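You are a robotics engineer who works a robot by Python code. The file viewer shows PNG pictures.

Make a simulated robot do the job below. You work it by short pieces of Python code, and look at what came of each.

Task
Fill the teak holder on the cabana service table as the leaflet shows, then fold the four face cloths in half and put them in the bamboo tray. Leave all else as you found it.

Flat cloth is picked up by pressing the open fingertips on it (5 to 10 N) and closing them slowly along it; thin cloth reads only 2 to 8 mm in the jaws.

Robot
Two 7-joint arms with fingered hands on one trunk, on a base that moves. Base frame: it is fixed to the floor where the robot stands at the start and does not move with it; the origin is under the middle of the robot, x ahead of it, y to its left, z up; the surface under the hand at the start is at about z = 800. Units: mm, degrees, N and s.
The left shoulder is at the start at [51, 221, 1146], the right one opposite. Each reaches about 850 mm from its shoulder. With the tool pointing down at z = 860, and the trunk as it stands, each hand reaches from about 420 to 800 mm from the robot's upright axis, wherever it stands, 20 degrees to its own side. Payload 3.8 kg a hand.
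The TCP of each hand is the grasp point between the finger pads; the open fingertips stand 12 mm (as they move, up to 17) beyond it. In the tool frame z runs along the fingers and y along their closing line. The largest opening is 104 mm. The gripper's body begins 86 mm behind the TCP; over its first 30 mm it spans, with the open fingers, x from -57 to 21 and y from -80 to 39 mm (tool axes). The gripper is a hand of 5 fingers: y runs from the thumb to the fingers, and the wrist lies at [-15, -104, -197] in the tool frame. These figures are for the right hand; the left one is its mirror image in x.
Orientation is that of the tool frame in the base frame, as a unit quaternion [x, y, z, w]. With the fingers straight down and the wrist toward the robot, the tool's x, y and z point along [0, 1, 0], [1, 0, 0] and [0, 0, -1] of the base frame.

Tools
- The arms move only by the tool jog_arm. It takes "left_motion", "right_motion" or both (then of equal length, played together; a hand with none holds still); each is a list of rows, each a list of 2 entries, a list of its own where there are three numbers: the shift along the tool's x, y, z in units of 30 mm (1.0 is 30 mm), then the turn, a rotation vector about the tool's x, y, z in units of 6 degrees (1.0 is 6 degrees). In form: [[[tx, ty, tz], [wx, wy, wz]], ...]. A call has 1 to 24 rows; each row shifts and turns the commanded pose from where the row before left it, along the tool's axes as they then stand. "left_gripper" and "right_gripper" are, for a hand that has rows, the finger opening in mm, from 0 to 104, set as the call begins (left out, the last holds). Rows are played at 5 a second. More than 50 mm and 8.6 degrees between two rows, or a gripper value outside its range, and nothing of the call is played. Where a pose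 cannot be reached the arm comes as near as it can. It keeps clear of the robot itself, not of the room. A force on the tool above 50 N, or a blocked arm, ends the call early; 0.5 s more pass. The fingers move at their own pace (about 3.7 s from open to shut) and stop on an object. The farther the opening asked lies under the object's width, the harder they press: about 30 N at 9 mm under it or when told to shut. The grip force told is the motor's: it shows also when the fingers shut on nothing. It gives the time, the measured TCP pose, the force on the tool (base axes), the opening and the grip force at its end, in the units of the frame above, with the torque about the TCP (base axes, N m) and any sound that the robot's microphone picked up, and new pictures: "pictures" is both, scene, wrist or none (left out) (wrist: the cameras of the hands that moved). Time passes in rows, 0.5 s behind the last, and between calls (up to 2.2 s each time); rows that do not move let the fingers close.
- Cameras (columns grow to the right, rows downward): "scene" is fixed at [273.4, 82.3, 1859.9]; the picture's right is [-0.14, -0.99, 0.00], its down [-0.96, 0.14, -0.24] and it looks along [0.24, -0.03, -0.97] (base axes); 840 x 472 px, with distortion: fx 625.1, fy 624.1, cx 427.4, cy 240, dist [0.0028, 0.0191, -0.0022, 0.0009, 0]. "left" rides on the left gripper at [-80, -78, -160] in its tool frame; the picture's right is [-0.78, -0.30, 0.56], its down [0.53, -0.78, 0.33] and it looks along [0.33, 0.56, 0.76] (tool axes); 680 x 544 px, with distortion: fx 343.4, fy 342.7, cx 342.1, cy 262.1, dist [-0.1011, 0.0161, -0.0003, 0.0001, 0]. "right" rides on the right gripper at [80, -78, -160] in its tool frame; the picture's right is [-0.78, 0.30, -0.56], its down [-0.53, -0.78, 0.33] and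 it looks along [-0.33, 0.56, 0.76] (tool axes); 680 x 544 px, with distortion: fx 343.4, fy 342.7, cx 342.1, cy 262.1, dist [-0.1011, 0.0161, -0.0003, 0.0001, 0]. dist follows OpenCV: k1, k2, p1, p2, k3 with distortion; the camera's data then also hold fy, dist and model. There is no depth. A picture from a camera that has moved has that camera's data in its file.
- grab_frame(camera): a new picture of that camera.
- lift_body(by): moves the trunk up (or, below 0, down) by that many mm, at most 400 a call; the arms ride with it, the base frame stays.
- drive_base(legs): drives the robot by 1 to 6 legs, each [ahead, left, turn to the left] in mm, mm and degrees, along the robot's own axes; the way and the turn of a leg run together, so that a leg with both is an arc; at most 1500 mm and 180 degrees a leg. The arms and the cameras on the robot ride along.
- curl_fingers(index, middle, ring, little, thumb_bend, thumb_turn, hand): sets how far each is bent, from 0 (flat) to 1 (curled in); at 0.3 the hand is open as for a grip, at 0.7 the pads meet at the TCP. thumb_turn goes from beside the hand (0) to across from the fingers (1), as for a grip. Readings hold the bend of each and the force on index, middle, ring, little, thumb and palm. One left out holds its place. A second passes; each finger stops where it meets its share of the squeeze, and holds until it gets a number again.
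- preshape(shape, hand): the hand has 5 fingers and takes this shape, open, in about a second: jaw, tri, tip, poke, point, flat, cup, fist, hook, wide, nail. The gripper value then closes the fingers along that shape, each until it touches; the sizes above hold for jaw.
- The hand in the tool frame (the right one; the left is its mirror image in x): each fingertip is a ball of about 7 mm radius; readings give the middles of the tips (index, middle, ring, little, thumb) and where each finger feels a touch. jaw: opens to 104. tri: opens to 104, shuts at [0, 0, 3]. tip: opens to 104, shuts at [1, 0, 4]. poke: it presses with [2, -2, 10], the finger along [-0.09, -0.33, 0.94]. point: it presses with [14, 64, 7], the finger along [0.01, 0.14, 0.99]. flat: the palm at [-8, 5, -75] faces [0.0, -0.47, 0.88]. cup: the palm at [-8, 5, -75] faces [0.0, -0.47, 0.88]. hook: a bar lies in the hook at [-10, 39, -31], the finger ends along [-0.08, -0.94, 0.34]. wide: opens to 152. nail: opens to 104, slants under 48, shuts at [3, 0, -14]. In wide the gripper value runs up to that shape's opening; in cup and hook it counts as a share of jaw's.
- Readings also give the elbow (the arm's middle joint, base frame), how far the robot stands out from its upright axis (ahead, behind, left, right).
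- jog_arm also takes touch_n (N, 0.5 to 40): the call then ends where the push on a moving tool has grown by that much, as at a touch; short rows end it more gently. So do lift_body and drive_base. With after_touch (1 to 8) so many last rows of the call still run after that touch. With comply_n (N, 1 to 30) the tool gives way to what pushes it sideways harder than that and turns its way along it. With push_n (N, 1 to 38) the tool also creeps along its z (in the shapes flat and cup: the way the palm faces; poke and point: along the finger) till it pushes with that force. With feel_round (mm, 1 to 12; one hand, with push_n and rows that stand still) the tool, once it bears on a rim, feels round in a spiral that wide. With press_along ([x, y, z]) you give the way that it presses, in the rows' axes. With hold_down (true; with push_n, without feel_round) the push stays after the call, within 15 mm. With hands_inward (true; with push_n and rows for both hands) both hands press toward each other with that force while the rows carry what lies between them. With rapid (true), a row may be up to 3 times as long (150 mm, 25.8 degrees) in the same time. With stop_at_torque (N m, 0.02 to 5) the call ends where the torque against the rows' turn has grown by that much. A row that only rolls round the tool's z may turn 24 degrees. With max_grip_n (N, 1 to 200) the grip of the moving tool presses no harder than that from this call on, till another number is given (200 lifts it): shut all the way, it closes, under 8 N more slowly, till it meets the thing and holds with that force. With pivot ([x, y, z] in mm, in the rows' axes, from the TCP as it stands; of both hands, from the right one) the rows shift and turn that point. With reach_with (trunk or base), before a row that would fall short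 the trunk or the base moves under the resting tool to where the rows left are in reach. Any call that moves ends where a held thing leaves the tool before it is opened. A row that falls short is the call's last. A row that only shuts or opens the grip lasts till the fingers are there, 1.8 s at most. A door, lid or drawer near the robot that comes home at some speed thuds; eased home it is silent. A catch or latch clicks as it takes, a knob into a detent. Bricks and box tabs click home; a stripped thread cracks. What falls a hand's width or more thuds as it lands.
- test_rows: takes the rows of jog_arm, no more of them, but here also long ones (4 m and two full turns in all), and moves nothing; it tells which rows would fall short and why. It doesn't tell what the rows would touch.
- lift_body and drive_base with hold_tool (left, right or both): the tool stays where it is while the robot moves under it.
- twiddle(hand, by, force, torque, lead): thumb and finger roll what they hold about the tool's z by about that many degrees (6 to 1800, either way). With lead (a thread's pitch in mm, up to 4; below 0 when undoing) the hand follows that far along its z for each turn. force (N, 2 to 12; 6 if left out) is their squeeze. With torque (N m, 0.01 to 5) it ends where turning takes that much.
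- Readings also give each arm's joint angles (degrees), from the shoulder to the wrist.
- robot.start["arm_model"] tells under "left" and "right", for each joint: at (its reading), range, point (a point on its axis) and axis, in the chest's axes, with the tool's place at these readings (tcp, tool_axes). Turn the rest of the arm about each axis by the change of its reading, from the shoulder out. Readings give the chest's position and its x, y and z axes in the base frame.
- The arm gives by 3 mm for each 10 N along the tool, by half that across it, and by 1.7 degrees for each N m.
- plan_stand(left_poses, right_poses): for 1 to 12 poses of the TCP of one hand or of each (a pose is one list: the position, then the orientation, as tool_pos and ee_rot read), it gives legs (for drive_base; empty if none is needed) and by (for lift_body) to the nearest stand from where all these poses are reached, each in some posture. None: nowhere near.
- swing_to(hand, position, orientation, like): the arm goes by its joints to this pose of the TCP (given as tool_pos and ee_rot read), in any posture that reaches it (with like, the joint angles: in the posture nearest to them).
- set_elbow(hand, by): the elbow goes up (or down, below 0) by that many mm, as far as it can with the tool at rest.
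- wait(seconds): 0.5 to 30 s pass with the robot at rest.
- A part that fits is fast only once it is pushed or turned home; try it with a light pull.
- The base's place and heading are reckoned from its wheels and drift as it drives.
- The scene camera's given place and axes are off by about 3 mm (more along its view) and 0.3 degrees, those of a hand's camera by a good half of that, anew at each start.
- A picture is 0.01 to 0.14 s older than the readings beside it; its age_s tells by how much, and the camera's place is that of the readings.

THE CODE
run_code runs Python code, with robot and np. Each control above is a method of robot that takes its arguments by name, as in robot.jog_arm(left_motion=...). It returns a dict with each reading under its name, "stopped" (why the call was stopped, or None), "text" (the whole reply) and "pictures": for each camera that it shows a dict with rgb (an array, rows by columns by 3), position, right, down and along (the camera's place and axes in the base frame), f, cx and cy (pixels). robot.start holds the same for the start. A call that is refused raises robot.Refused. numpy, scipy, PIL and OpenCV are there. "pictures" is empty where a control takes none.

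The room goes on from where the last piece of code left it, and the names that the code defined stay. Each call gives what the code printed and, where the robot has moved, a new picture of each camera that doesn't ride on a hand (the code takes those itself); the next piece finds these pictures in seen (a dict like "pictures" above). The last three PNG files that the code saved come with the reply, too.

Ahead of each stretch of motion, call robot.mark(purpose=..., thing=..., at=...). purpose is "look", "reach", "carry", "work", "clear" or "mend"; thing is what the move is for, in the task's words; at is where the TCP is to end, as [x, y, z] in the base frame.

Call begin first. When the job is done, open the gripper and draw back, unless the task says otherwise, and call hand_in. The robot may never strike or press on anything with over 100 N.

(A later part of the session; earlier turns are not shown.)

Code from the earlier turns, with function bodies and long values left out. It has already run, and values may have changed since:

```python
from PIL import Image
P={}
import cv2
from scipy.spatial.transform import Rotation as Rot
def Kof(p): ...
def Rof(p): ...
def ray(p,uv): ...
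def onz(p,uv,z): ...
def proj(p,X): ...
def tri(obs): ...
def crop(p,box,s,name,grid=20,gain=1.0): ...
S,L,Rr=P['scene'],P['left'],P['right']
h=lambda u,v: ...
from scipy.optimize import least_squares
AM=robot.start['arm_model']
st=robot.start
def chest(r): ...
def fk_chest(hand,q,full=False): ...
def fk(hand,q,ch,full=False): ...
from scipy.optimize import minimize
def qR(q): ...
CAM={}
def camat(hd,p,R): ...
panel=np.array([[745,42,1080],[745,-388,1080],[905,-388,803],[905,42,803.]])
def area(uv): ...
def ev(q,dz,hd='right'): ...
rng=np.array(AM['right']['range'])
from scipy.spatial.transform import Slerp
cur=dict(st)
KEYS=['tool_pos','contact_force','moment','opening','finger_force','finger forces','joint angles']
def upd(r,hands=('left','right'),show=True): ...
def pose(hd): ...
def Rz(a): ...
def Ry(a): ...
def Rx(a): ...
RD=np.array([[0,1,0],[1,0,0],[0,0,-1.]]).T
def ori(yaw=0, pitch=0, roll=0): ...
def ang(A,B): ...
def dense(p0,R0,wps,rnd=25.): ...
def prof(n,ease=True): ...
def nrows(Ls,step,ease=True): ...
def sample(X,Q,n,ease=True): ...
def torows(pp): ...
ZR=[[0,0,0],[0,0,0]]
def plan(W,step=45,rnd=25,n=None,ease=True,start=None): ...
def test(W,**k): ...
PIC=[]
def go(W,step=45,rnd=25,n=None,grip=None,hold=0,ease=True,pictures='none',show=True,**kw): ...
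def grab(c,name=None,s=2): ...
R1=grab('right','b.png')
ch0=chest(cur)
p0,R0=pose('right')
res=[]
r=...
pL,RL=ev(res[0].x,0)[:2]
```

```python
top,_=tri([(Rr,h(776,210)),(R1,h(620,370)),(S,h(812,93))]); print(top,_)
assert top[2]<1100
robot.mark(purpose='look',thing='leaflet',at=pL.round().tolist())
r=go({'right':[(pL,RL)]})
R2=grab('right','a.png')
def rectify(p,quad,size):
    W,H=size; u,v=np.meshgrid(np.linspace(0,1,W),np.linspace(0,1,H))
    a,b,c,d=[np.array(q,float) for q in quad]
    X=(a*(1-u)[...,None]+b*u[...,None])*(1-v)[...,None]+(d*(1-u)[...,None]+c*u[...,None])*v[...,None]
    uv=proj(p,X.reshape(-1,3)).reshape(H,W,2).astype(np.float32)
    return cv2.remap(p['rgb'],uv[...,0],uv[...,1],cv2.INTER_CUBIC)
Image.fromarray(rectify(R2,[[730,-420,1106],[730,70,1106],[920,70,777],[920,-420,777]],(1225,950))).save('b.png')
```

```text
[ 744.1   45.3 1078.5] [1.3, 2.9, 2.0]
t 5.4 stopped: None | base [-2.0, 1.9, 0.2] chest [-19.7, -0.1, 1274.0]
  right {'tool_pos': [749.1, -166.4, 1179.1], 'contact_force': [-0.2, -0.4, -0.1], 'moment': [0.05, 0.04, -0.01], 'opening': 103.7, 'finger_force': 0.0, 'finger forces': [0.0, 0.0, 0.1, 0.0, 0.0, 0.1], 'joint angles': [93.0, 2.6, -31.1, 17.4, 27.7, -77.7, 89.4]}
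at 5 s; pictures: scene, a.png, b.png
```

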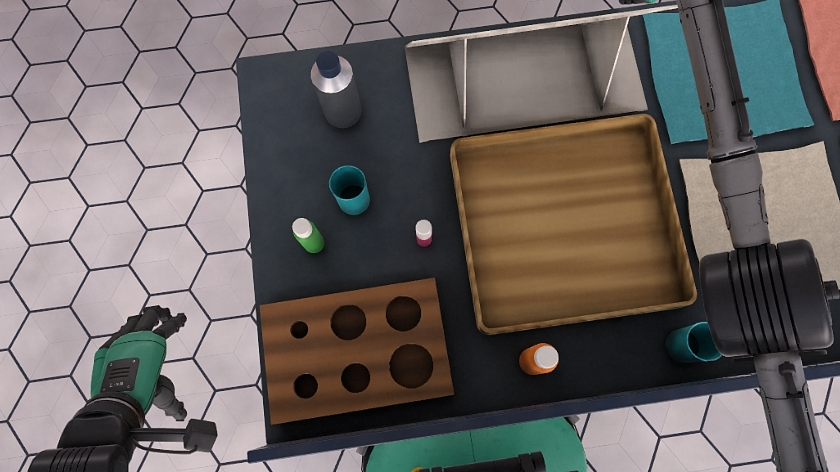

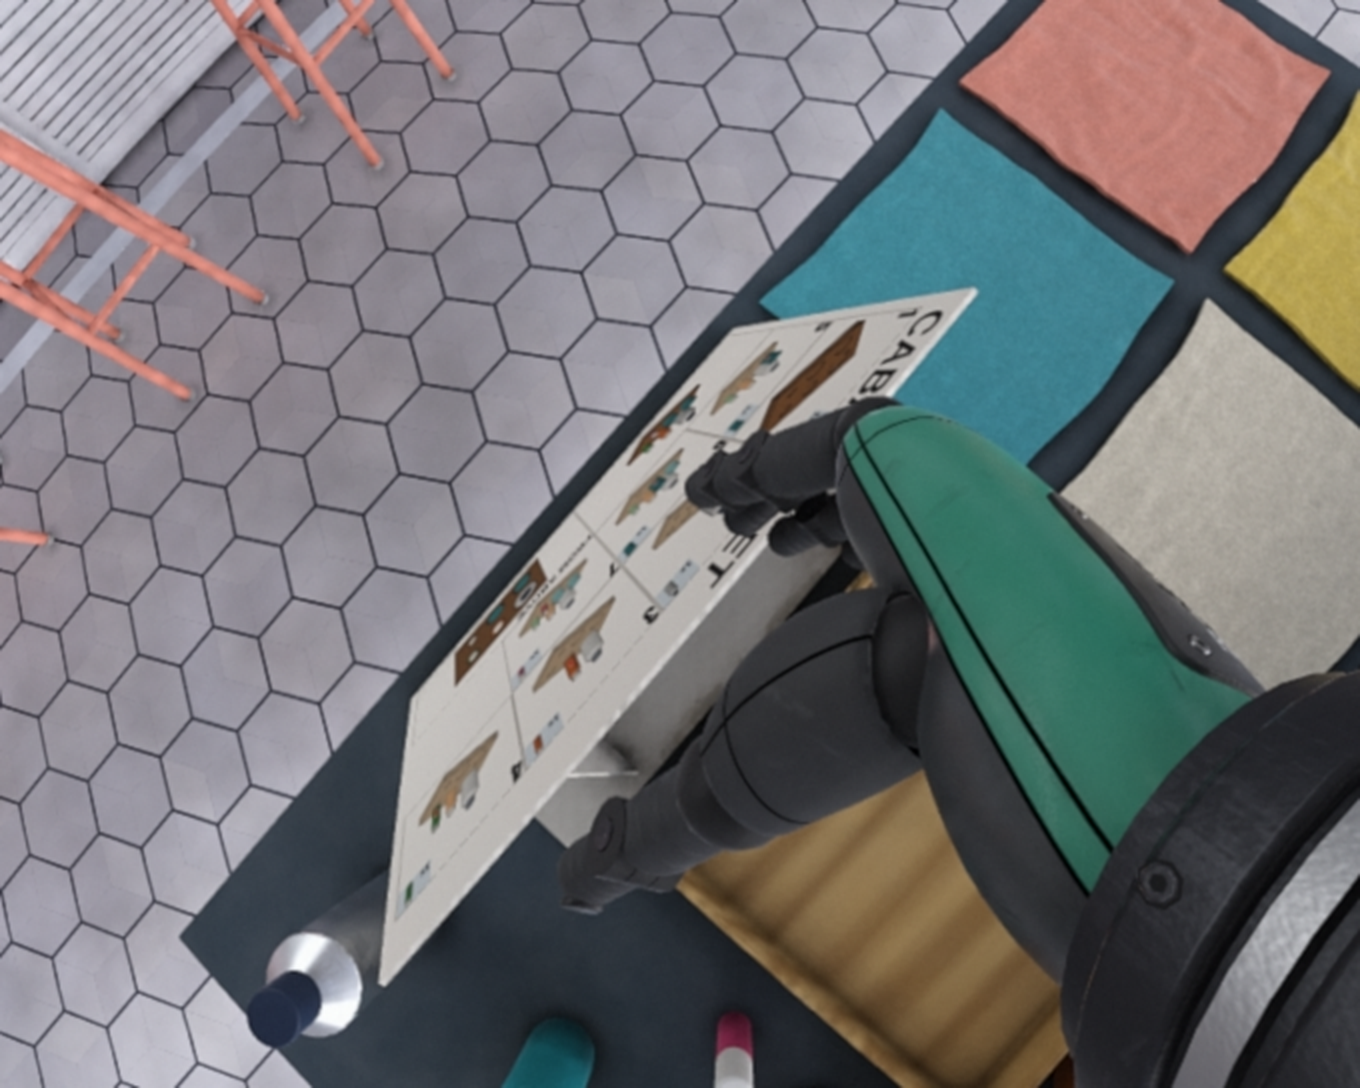

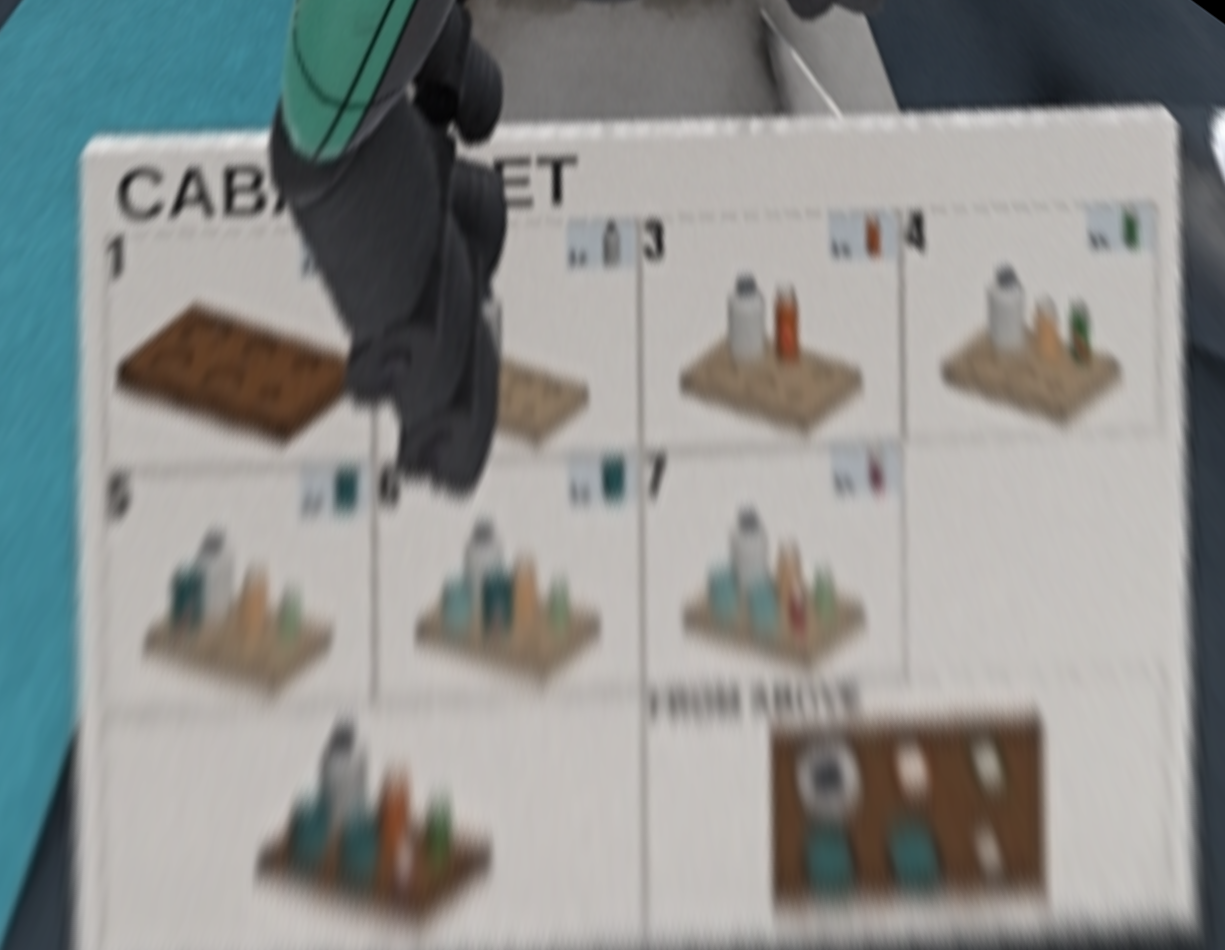

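```python
def avg(c,n=8):
    ps=[robot.grab_frame(camera=c)['pictures'][c] for i in range(n)]
    p=dict(ps[0]); p['rgb']=np.mean([q['rgb'].astype(float) for q in ps],0).round().astype(np.uint8); return p
R2=avg('right'); S2=avg('scene'); L2=avg('left')
src=np.float32([h(976,289),h(385,984),h(412,696),h(733,328)]); 
und=lambda p,uv: cv2.undistortPoints(np.float32(uv).reshape(-1,1,2),Kof(p),np.array(p['dist']),P=Kof(p)).reshape(-1,2)
U=cv2.undistort(cv2.resize(R2['rgb'],None,fx=3,fy=3,interpolation=cv2.INTER_LANCZOS4),np.array([[343.4*3,0,342.1*3+1],[0,342.7*3,262.1*3+1],[0,0,1]]),np.array(R2['dist']))
Hm=cv2.getPerspectiveTransform(np.float32(und(R2,src)*3+1),np.float32([[20,20],[1520,20],[1520,1140],[20,1140]]))
U=cv2.addWeighted(U,2.0,cv2.GaussianBlur(U,(0,0),3),-1.0,0)
Image.fromarray(cv2.warpPerspective(U,Hm,(1540,1160),flags=cv2.INTER_CUBIC)).save('a.png')
crop(S2,(240,260,480,440),6,'b.png',gain=1.6)
crop(S2,(270,40,470,270),6,'c.png',gain=1.6)
```

```text
at 5 s; pictures: a.png, b.png, c.png
```

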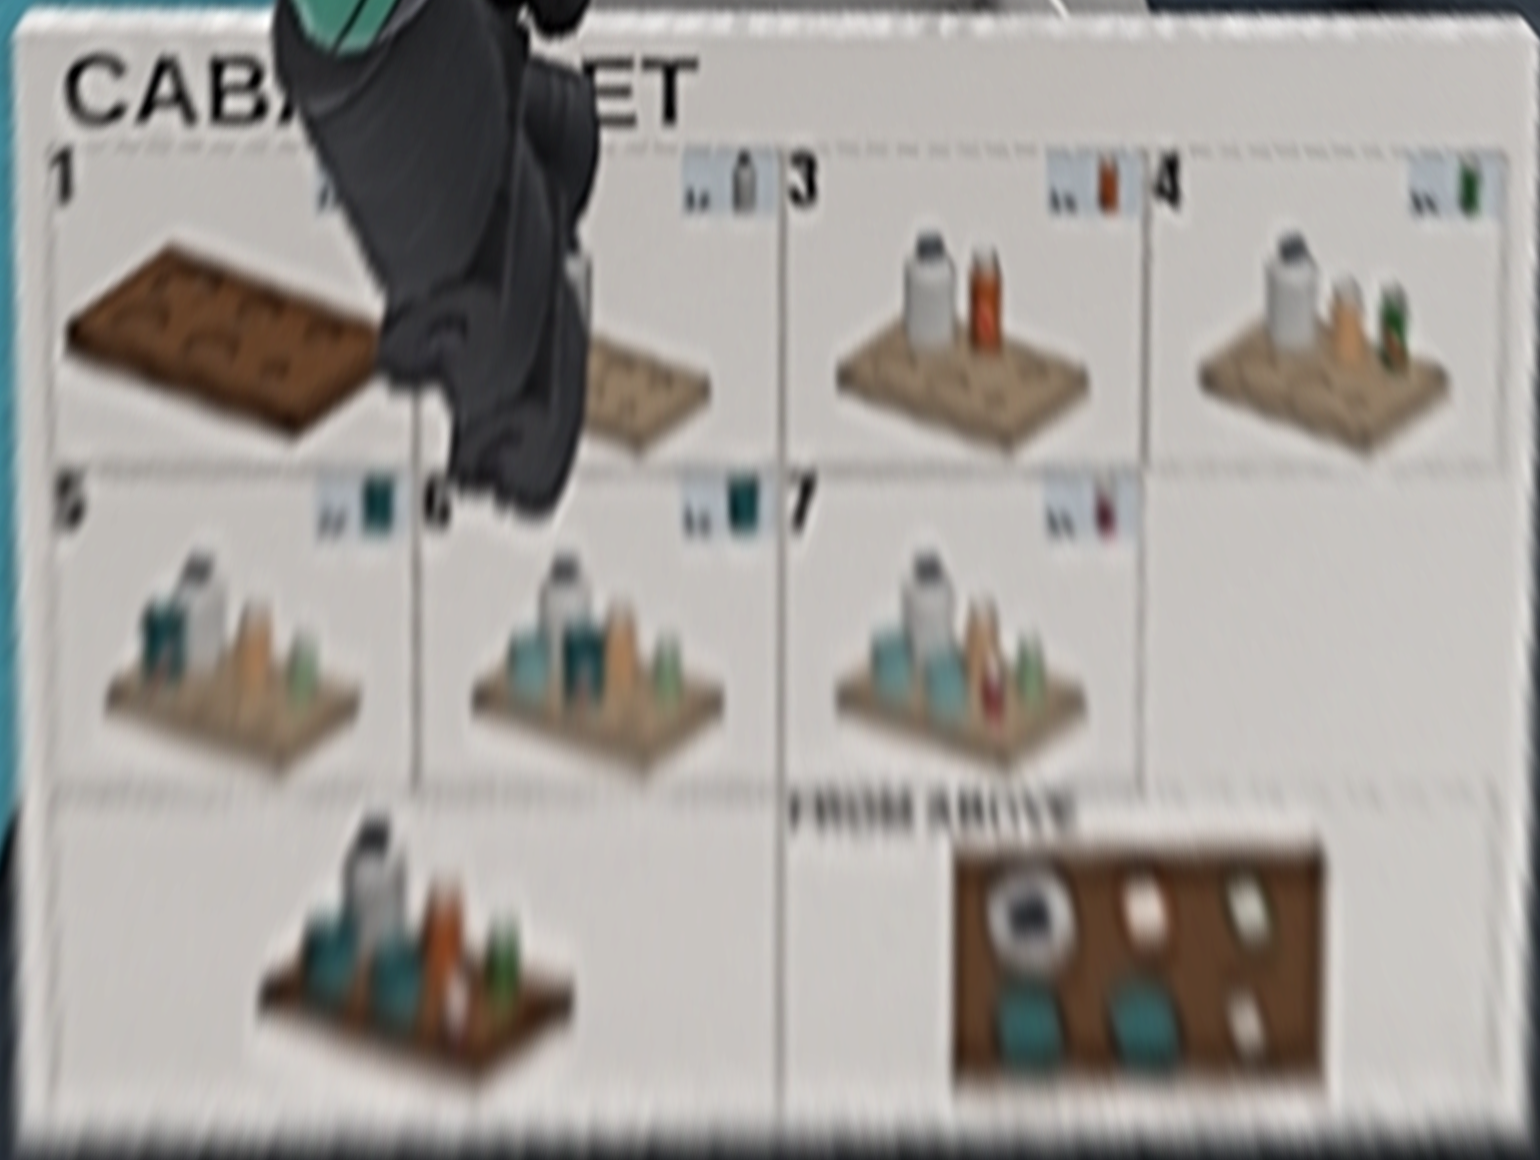

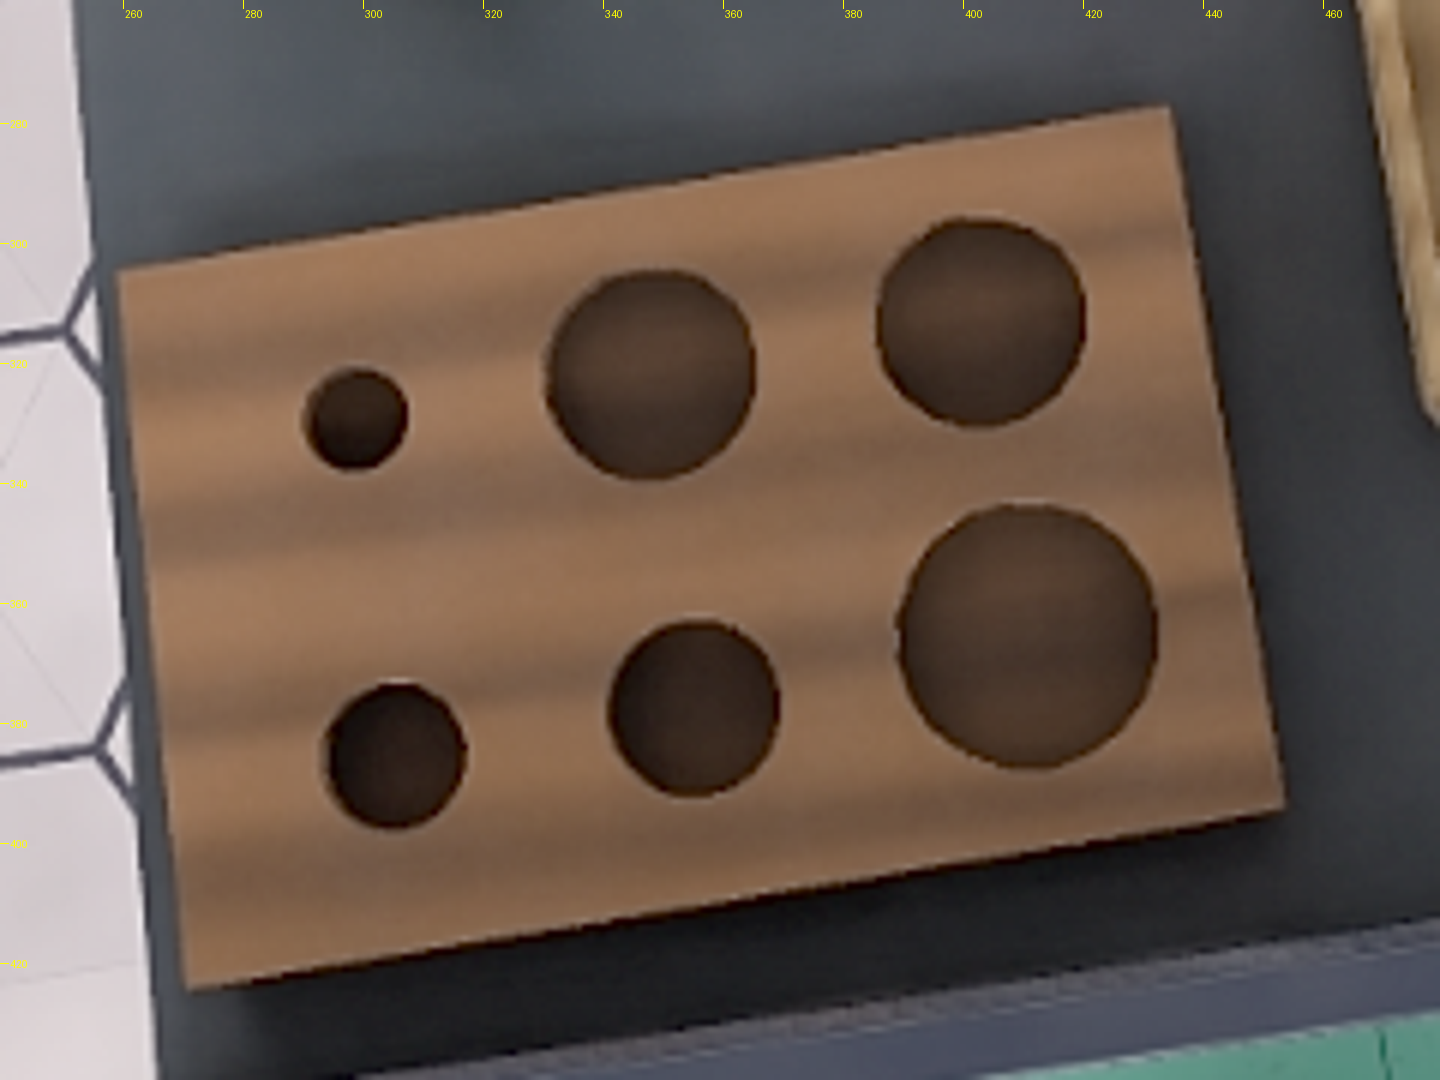

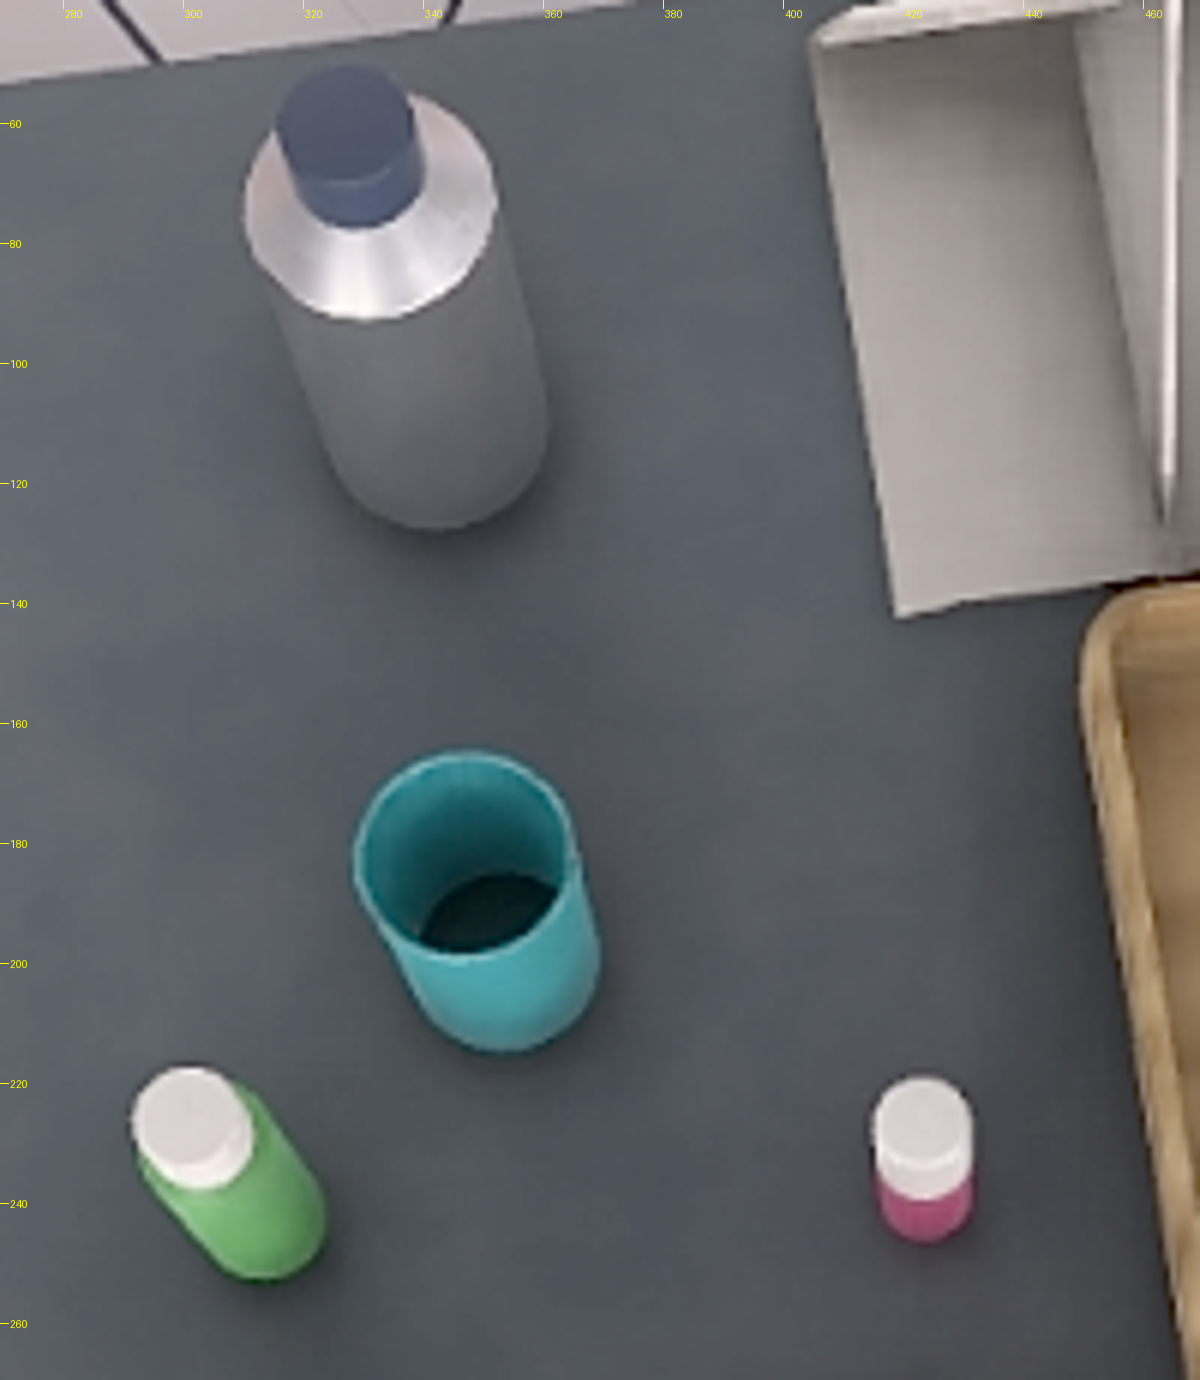

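```python
crop(L,(400,0,680,460),3.2,'a.png',gain=1.6)
crop(L2,(390,0,680,440),3.3,'b.png',gain=1.6)
i1=crop(S2,(500,320,740,385),6,None,gain=1.7); i2=crop(Rr,(0,420,160,544),4.5,None,gain=1.6); i3=crop(R1,(0,410,160,544),4.5,None,gain=1.6)
im=Image.new('RGB',(1440,1000)); im.paste(i1,(0,0)); im.paste(i2,(0,395)); im.paste(i3,(720,395)); im.save('c.png')
```

```text
at 5 s; pictures: a.png, b.png, c.png
```

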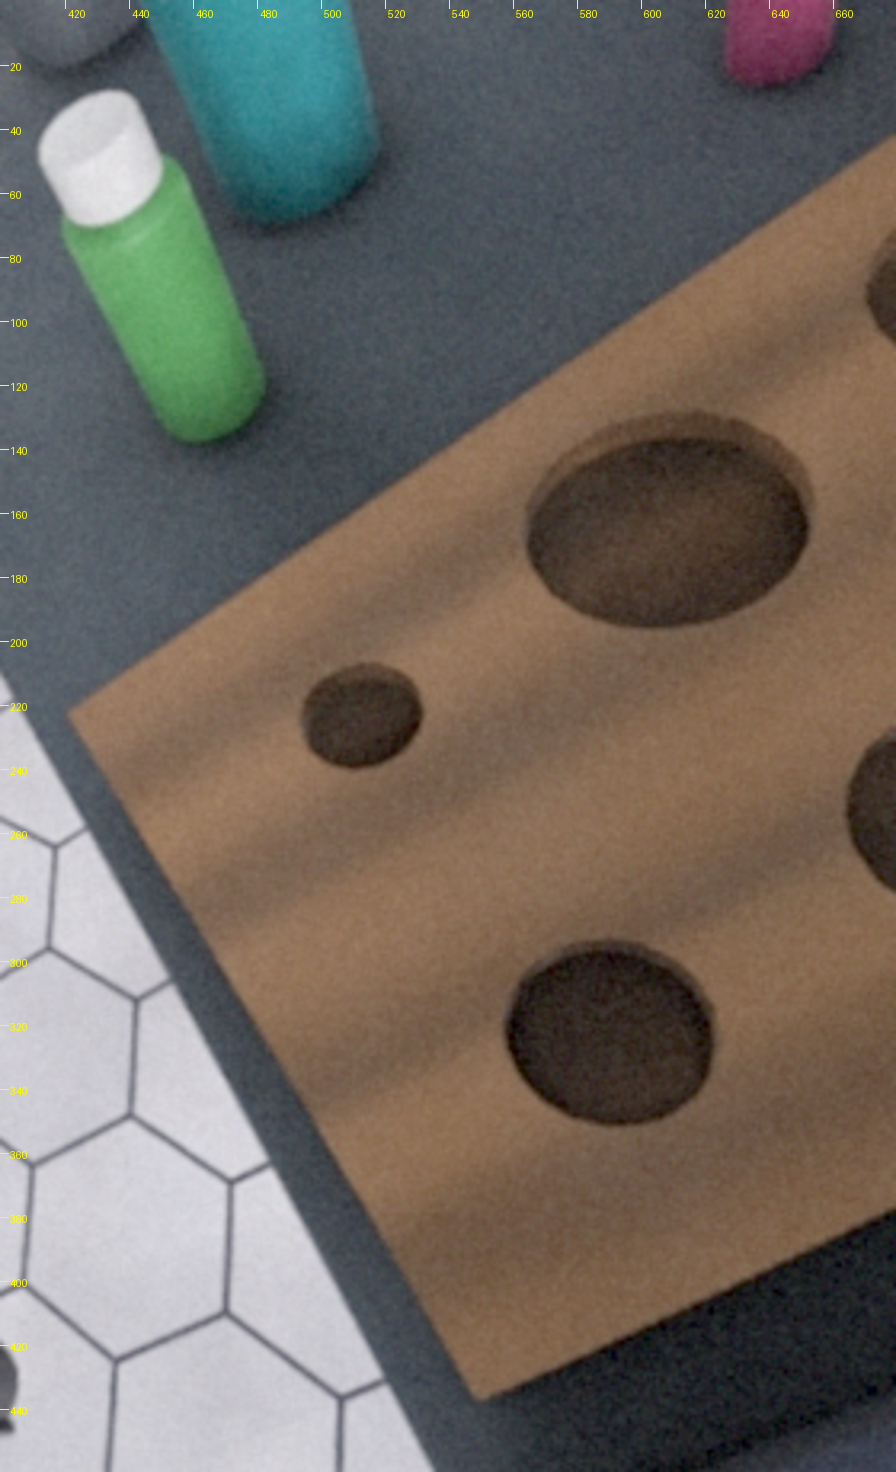

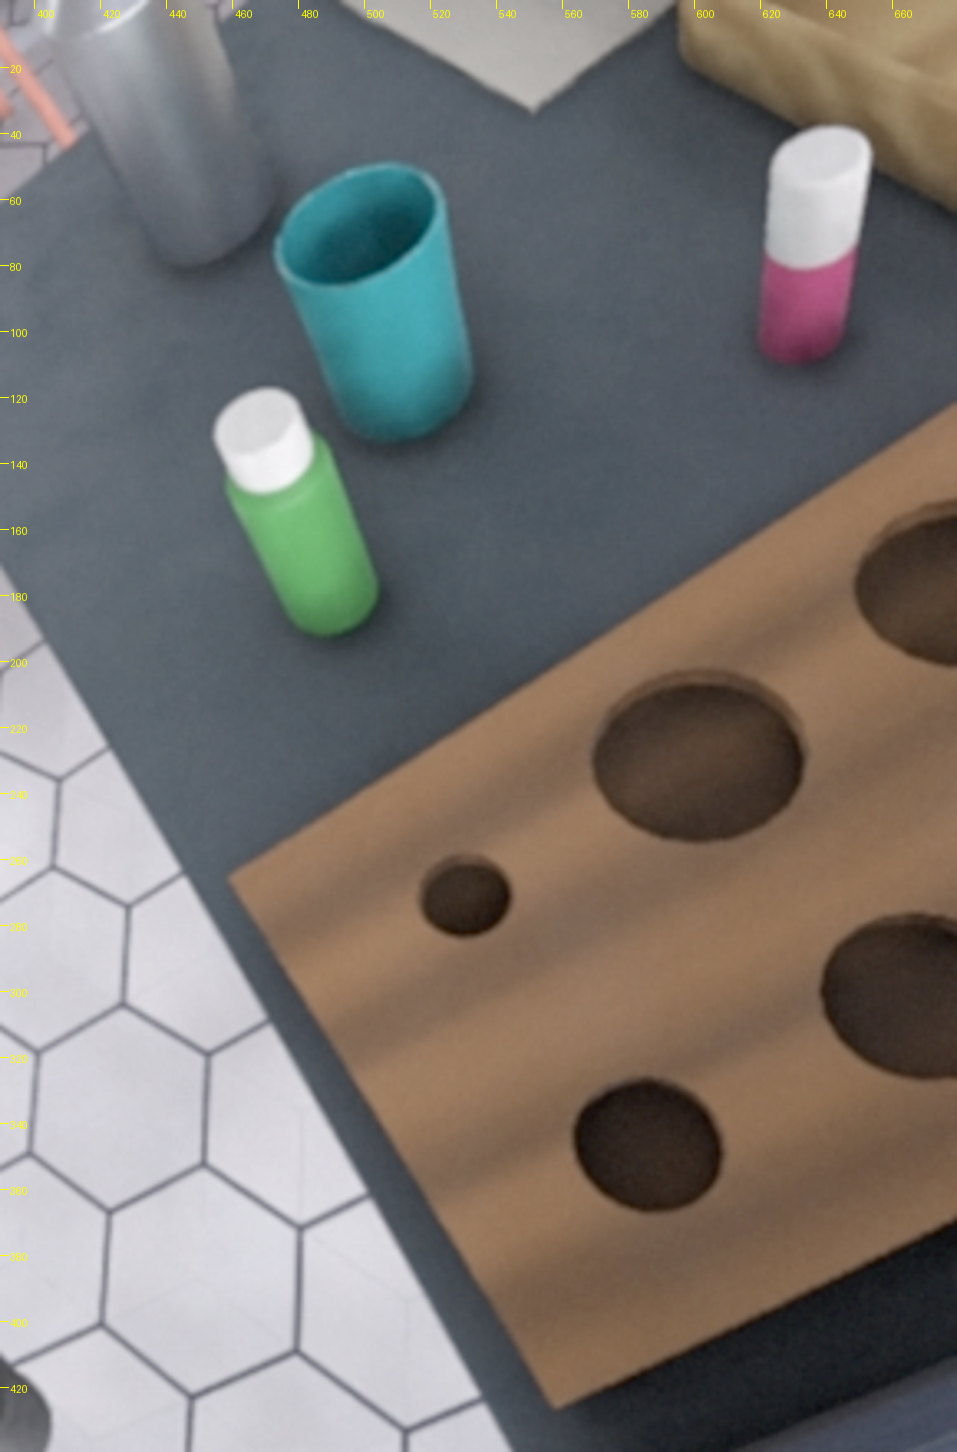

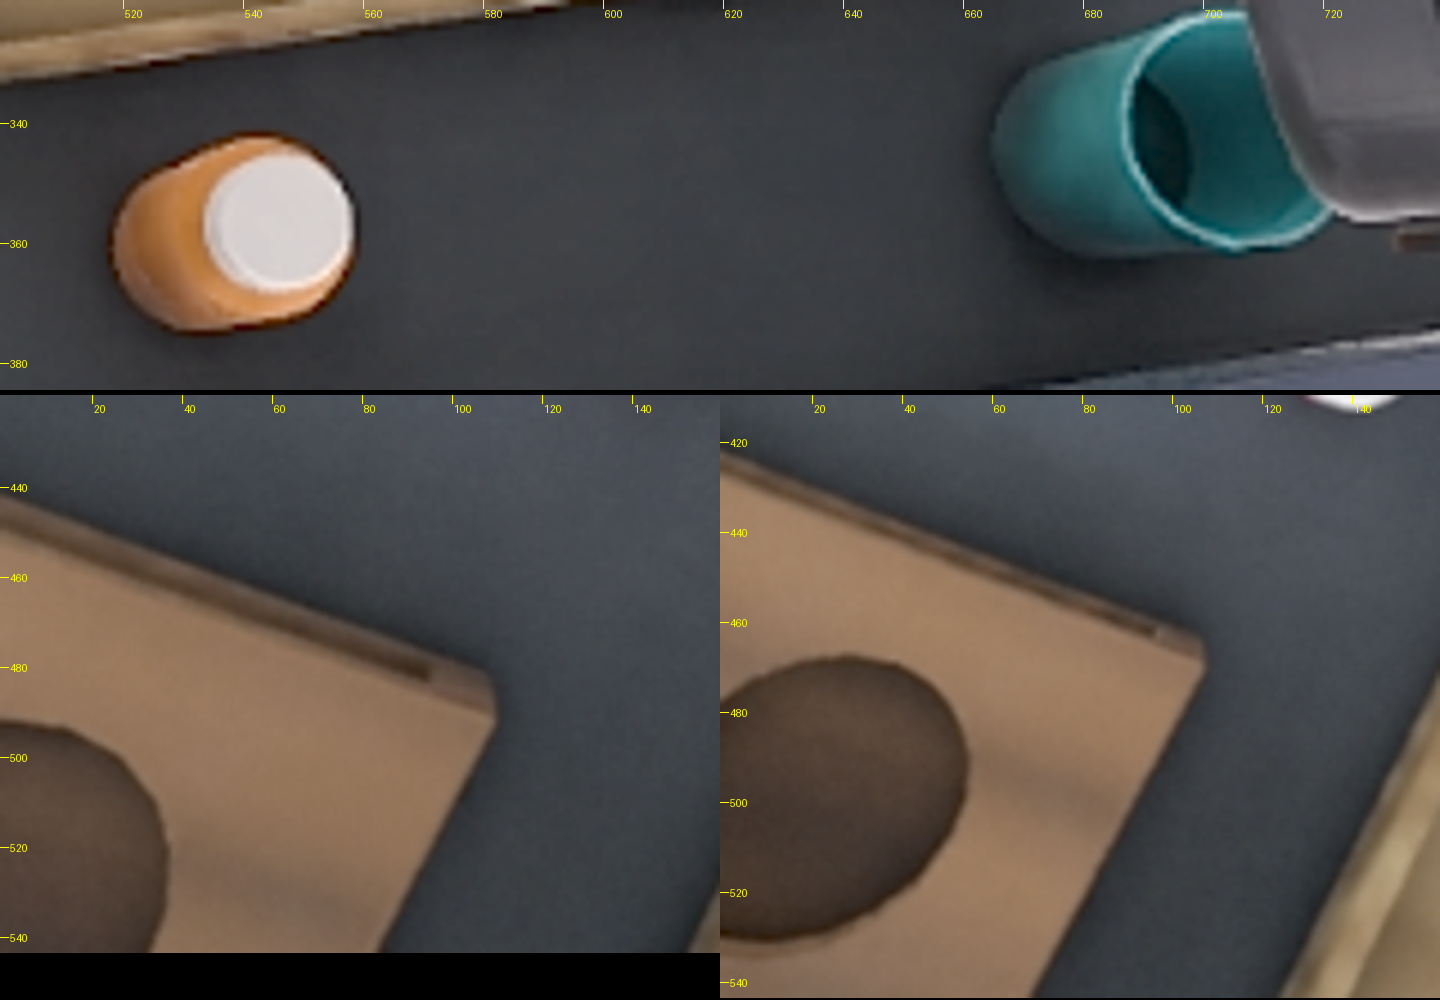

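```python
def cz(o,s): return lambda X,Y:(o[0]+X/s-.5,o[1]+Y/s-.5)
sb,sc,la,lb,so=cz((240,260),6),cz((270,40),6),cz((400,0),3.2),cz((390,0),3.3),cz((500,320),6)
ra,rb=cz((0,420),4.5),cz((0,410),4.5)
V=dict(S=S2,L0=L,L2=L2,R0=Rr,R1=R1,R2=R2)
OB=dict(
 FL=dict(S=sb(118,271),L0=la(67,713),L2=lb(228,878)),
 NL=dict(S=sb(187,991),L0=la(479,1402),L2=lb(556,1410)),
 FR=dict(S=sb(1171,105),R0=ra(497,325),R1=rb(486,270)),
 pinkH=dict(S=sb(356,418),L0=la(362,715),L2=lb(465,895)),
 cupH2=dict(S=sb(650,373),L0=la(670,519),L2=lb(699,755)),
 greenH=dict(S=sb(394,755),L0=la(610,1032),L2=lb(647,1144)),
 gcap=dict(S=sc(188,1117),L0=la(87,127),L2=lb(257,424)),
 pcap=dict(S=sc(922,1120),L2=lb(820,156),R0=h(315,795),R1=h(285,799)),
 cup=dict(S=sc(466,854),L2=lb(359,225),R0=h(183,461),R1=h(187,552)),
 fcap=dict(S=sc(346,123),R0=h(452,100),R1=h(388,267),R2=h(274,1018)),
 sbase=dict(S=sc(896,618),L2=lb(534,113),R0=h(486,527),R1=h(433,581)),
 stop=dict(S=sc(812,45),R0=h(776,210),R1=h(620,370),R2=h(385,984)),
 tfl=dict(S=h(474,117),L0=h(622,110),L2=h(692,199),R0=h(246,55),R1=h(235,175),R2=h(181,936)),
 teal1=dict(S=h(1342,287),R2=h(1030,468)) if False else dict(S=h(1627,251),R2=h(1174,283),R1=h(990,956)),
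 b2=dict(S=h(1647,284),R2=h(1208,298),R1=h(990,988)),
 teal3=dict(S=h(1287,30),R2=h(760,302)),
)
def corr(p,x):
    q=dict(p); q['position']=np.array(p['position'])+x[:3]; M=Rot.from_rotvec(np.radians(x[3:])).as_matrix()@Rof(p); q['right'],q['down'],q['along']=M.T; return q
names=list(OB); X0=np.array([tri([(V[v],uv) for v,uv in OB[n].items()])[0] for n in names])
def cams(x):
    g=x[:24].reshape(4,6); e=x[24:54].reshape(5,6)
    return dict(S=corr(S2,g[0]),L0=corr(L,g[1]+e[0]),L2=corr(L2,g[1]+e[1]),R0=corr(Rr,g[2]+e[2]),R1=corr(R1,g[2]+e[3]),R2=corr(R2,g[3]+e[4]))
def resid(x):
    C=cams(x); X=x[54:].reshape(-1,3); r=[]
    for n,Xn in zip(names,X):
        for v,uv in OB[n].items(): r+=list((proj(C[v],Xn)[0]-uv)/0.5)
    r+=list(x[:6]/[2.5,2.5,4,.25,.25,.25])+list((x[6:24].reshape(3,6)/[3,3,3,.35,.35,.35]).ravel())+list((x[24:54].reshape(5,6)/[.8,.8,.8,.1,.1,.1]).ravel())
    zs=[X[names.index(n),2] for n in ('FL','NL','FR','pinkH','cupH2','greenH')]; r+=list((zs-np.mean(zs))/.3)
    zt=np.array([X[names.index(n),2]-d for n,d in (('tfl',0),('sbase',2),('teal1',2),('b2',2),('teal3',2))]); r+=list((zt-zt.mean())/1.)
    r.append((zt.mean()-800)/3)
    return np.array(r)
sol=least_squares(resid,np.r_[np.zeros(54),X0.ravel()],loss='soft_l1')
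print(np.round(sol.x[:24].reshape(4,6),2).tolist()); C=cams(sol.x); XB=dict(zip(names,sol.x[54:].reshape(-1,3)))
for n in names: print(n,XB[n],{v:(proj(C[v],XB[n])[0]-uv).round(1).tolist() for v,uv in OB[n].items()})
SC=sol.x[:6]; Sc=C['S']; zh=XB['pinkH'][2]
def rad(p,uv,rpx,z): return np.linalg.norm(onz(p,(uv[0]+rpx,uv[1]),z)-onz(p,(uv[0]-rpx,uv[1]),z))
H={}
for n,(a,b,rr) in dict(pink=(356,418,53),cupB=(650,373,106),cupA=(981,322,105),green=(394,755,73),orange=(694,708,87),flask=(1027,636,131)).items():
    H[n]=onz(Sc,sb(a,b),zh); print(n,H[n],rad(Sc,sb(a,b),rr/6,zh))
```

```text
[[-0.21, 1.16, -0.29, 0.2, -0.09, 0.25], [-2.23, 2.32, 5.49, 0.14, 0.09, 0.56], [2.79, -2.28, -5.2, -0.16, 0.08, -0.37], [0.05, -1.79, -2.53, -0.11, -0.01, -0.27]]
FL [451.9 339.8 845. ] {'S': [-0.2, -0.1], 'L0': [0.0, -0.1], 'L2': [0.1, 0.1]}
NL [261.6 336.2 845. ] {'S': [-0.0, -0.6], 'L0': [0.2, 0.3], 'L2': [-0.2, -0.2]}
FR [457.   50.1 845. ] {'S': [-0.5, 0.1], 'R0': [0.1, 0.0], 'R1': [0.1, 0.0]}
pinkH [403.1 278.7 845. ] {'S': [0.2, -0.1], 'L0': [-0.1, -0.1], 'L2': [0.0, 0.3]}
cupH2 [403.5 198.5 845. ] {'S': [0.4, 0.1], 'L0': [-0.3, -0.2], 'L2': [0.2, 0.3]}
greenH [312.9 277.2 845. ] {'S': [-0.0, 0.1], 'L0': [-0.1, -0.2], 'L2': [0.2, 0.2]}
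gcap [553.2 247.1 919.4] {'S': [-0.2, 0.1], 'L0': [0.3, 0.1], 'L2': [-0.3, -0.3]}
pcap [533.3  57.7 889.3] {'S': [-0.3, 0.4], 'L2': [0.1, -0.0], 'R0': [-0.1, -0.1], 'R1': [0.4, 0.0]}
cup [619.9 169.1 901. ] {'S': [-0.0, 1.0], 'L2': [0.0, -0.0], 'R0': [0.0, -0.1], 'R1': [0.1, -0.1]}
fcap [791.8 170.6 985.2] {'S': [-0.1, 0.8], 'R0': [0.2, 0.3], 'R1': [0.1, -0.5], 'R2': [-0.1, 0.0]}
sbase [714.1  40.1 805. ] {'S': [0.4, -0.8], 'L2': [-0.6, -0.0], 'R0': [-0.4, 0.8], 'R1': [0.1, 0.0]}
stop [ 752.7   40.3 1068.7] {'S': [7.5, -3.9], 'R0': [-0.0, -0.3], 'R1': [-0.8, 0.6], 'R2': [-0.0, 0.0]}
tfl [928.9 355.9 802.7] {'S': [-0.0, 0.1], 'L0': [0.0, 0.2], 'L2': [0.1, -0.5], 'R0': [0.2, -0.2], 'R1': [-0.4, -0.1], 'R2': [0.1, -0.1]}
teal1 [ 642.2 -667.   805.4] {'S': [0.2, 0.4], 'R2': [-0.2, -0.2], 'R1': [-0.3, -0.2]}
b2 [ 610.2 -676.   804.5] {'S': [-0.0, -0.2], 'R2': [-0.2, 0.1], 'R1': [0.4, 0.4]}
teal3 [ 909.7 -414.6  804.6] {'S': [-0.6, -0.3], 'R2': [0.8, -0.0]}
pink [402.9 279.  845. ] 28.594957223605192
cupB [403.9 199.1 845. ] 57.32104380249139
cupA [405.1 108.7 845. ] 56.91023669212614
green [313.  277.2 845. ] 38.55979811802355
orange [314.1 197.4 845. ] 46.066193126529356
flask [320.3 107.6 845. ] 69.61111029021572
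at 5 s; pictures: none, as the robot has not moved
```

```python
from PIL import ImageDraw
ZT=802.5
def circ(c,r,n=72):
    a=np.linspace(0,2*np.pi,n); return np.array(c,float)+np.c_[r*np.cos(a),r*np.sin(a),0*a]
def over(p,box,s,name,curves,gain=1.5):
    im=crop(p,box,s,None,gain=gain); d=ImageDraw.Draw(im)
    for X,col in curves:
        uv=(proj(p,X)-box[:2]+.5)*s
        for q in uv: d.ellipse([q[0]-1,q[1]-1,q[0]+1,q[1]+1],fill=col)
    if name: im.save(name)
    return im
for n,(b,rb_,t,rt,z) in dict(flask=((437,425),113,(346,123),68,985),cup=((505,963),95,(466,854),112,901),green=((266,1222),62,(188,1117),55,919),pink=((925,1197),46,(922,1120),50,889)).items():
    print(n,onz(Sc,sc(*b),ZT),rad(Sc,sc(*b),rb_/6,ZT),onz(Sc,sc(*t),z),rad(Sc,sc(*t),rt/6,z))
for z in (940,945,950): print(onz(Sc,sc(371,203),z),rad(Sc,sc(371,203),127/6,z))
print('orange',onz(Sc,so(192,250),ZT),rad(Sc,so(192,250),82/6,ZT))
for z in (920,930,940,950): print(onz(Sc,so(285,223),z),rad(Sc,so(285,223),70/6,z))
print('cup2',onz(Sc,so(1095,157),ZT),onz(Sc,so(1240,130),901))
OBJ=dict(flask=dict(xy=[792,170.5],pr=[(0,33),(140,33),(158,16),(183,16)]),cupB=dict(xy=[620,169],pr=[(0,26),(99,29)]),green=dict(xy=[553.2,247],pr=[(0,17.5),(95,17.5),(99,14),(117,14)]),pink=dict(xy=[533.3,57.7],pr=[(0,13),(48,13),(87,13)]),orange=dict(xy=[316,-102],pr=[(0,21.5),(110,21.5),(135,17)]),cupA=dict(xy=[305,-357],pr=[(0,26),(99,29)]))
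def curves(o,base=None,col='red'):
    b=np.r_[OBJ[o]['xy'],ZT] if base is None else np.array(base,float)
    return [(circ(b+[0,0,z],r,40),col) for z,r in OBJ[o]['pr']]
allc=sum([curves(o) for o in OBJ],[])
over(Sc,(270,40,470,270),5,'a.png',allc); over(C['L2'],(390,0,680,220),5,'b.png',allc)
i1=over(Sc,(500,320,740,385),6,None,allc); i2=over(C['R0'],(30,20,270,310),3,None,allc)
im=Image.new('RGB',(1440,1270)); im.paste(i1,(0,0)); im.paste(i2,(0,395)); im.paste(over(C['R1'],(0,100,240,390),3,None,allc),(720,395)); im.save('c.png')
```

```text
flask [796.2 171.2 802.5] 69.15646284197211 [793.3 170.2 985. ] 35.1478667206549
cup [622.  170.  802.5] 56.091439726294546 [621.6 168.9 901. ] 60.40386192132671
green [553.5 247.5 802.5] 36.015757468128406 [553.5 246.8 919. ] 28.626309548868996
pink [534.1  57.2 802.5] 26.714904357420235 [533.9  57.2 889. ] 26.79535333064626
[795.3 170.4 940. ] 68.64435956713896
[792.5 170.  945. ] 68.27113483021742
[789.6 169.5 950. ] 67.8979100932958
orange [301.3 -91.1 802.5] 45.344174121372205
[301.4 -95.6 920. ] 34.44730934753824
[301.1 -93.7 930. ] 34.080697129121596
[300.8 -91.7 940. ] 33.71408491070491
[300.5 -89.8 950. ] 33.347472692288285
cup2 [ 291.3 -343.6  802.5] [ 291.1 -341.4  901. ]
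at 5 s; pictures: a.png, b.png, c.png
```

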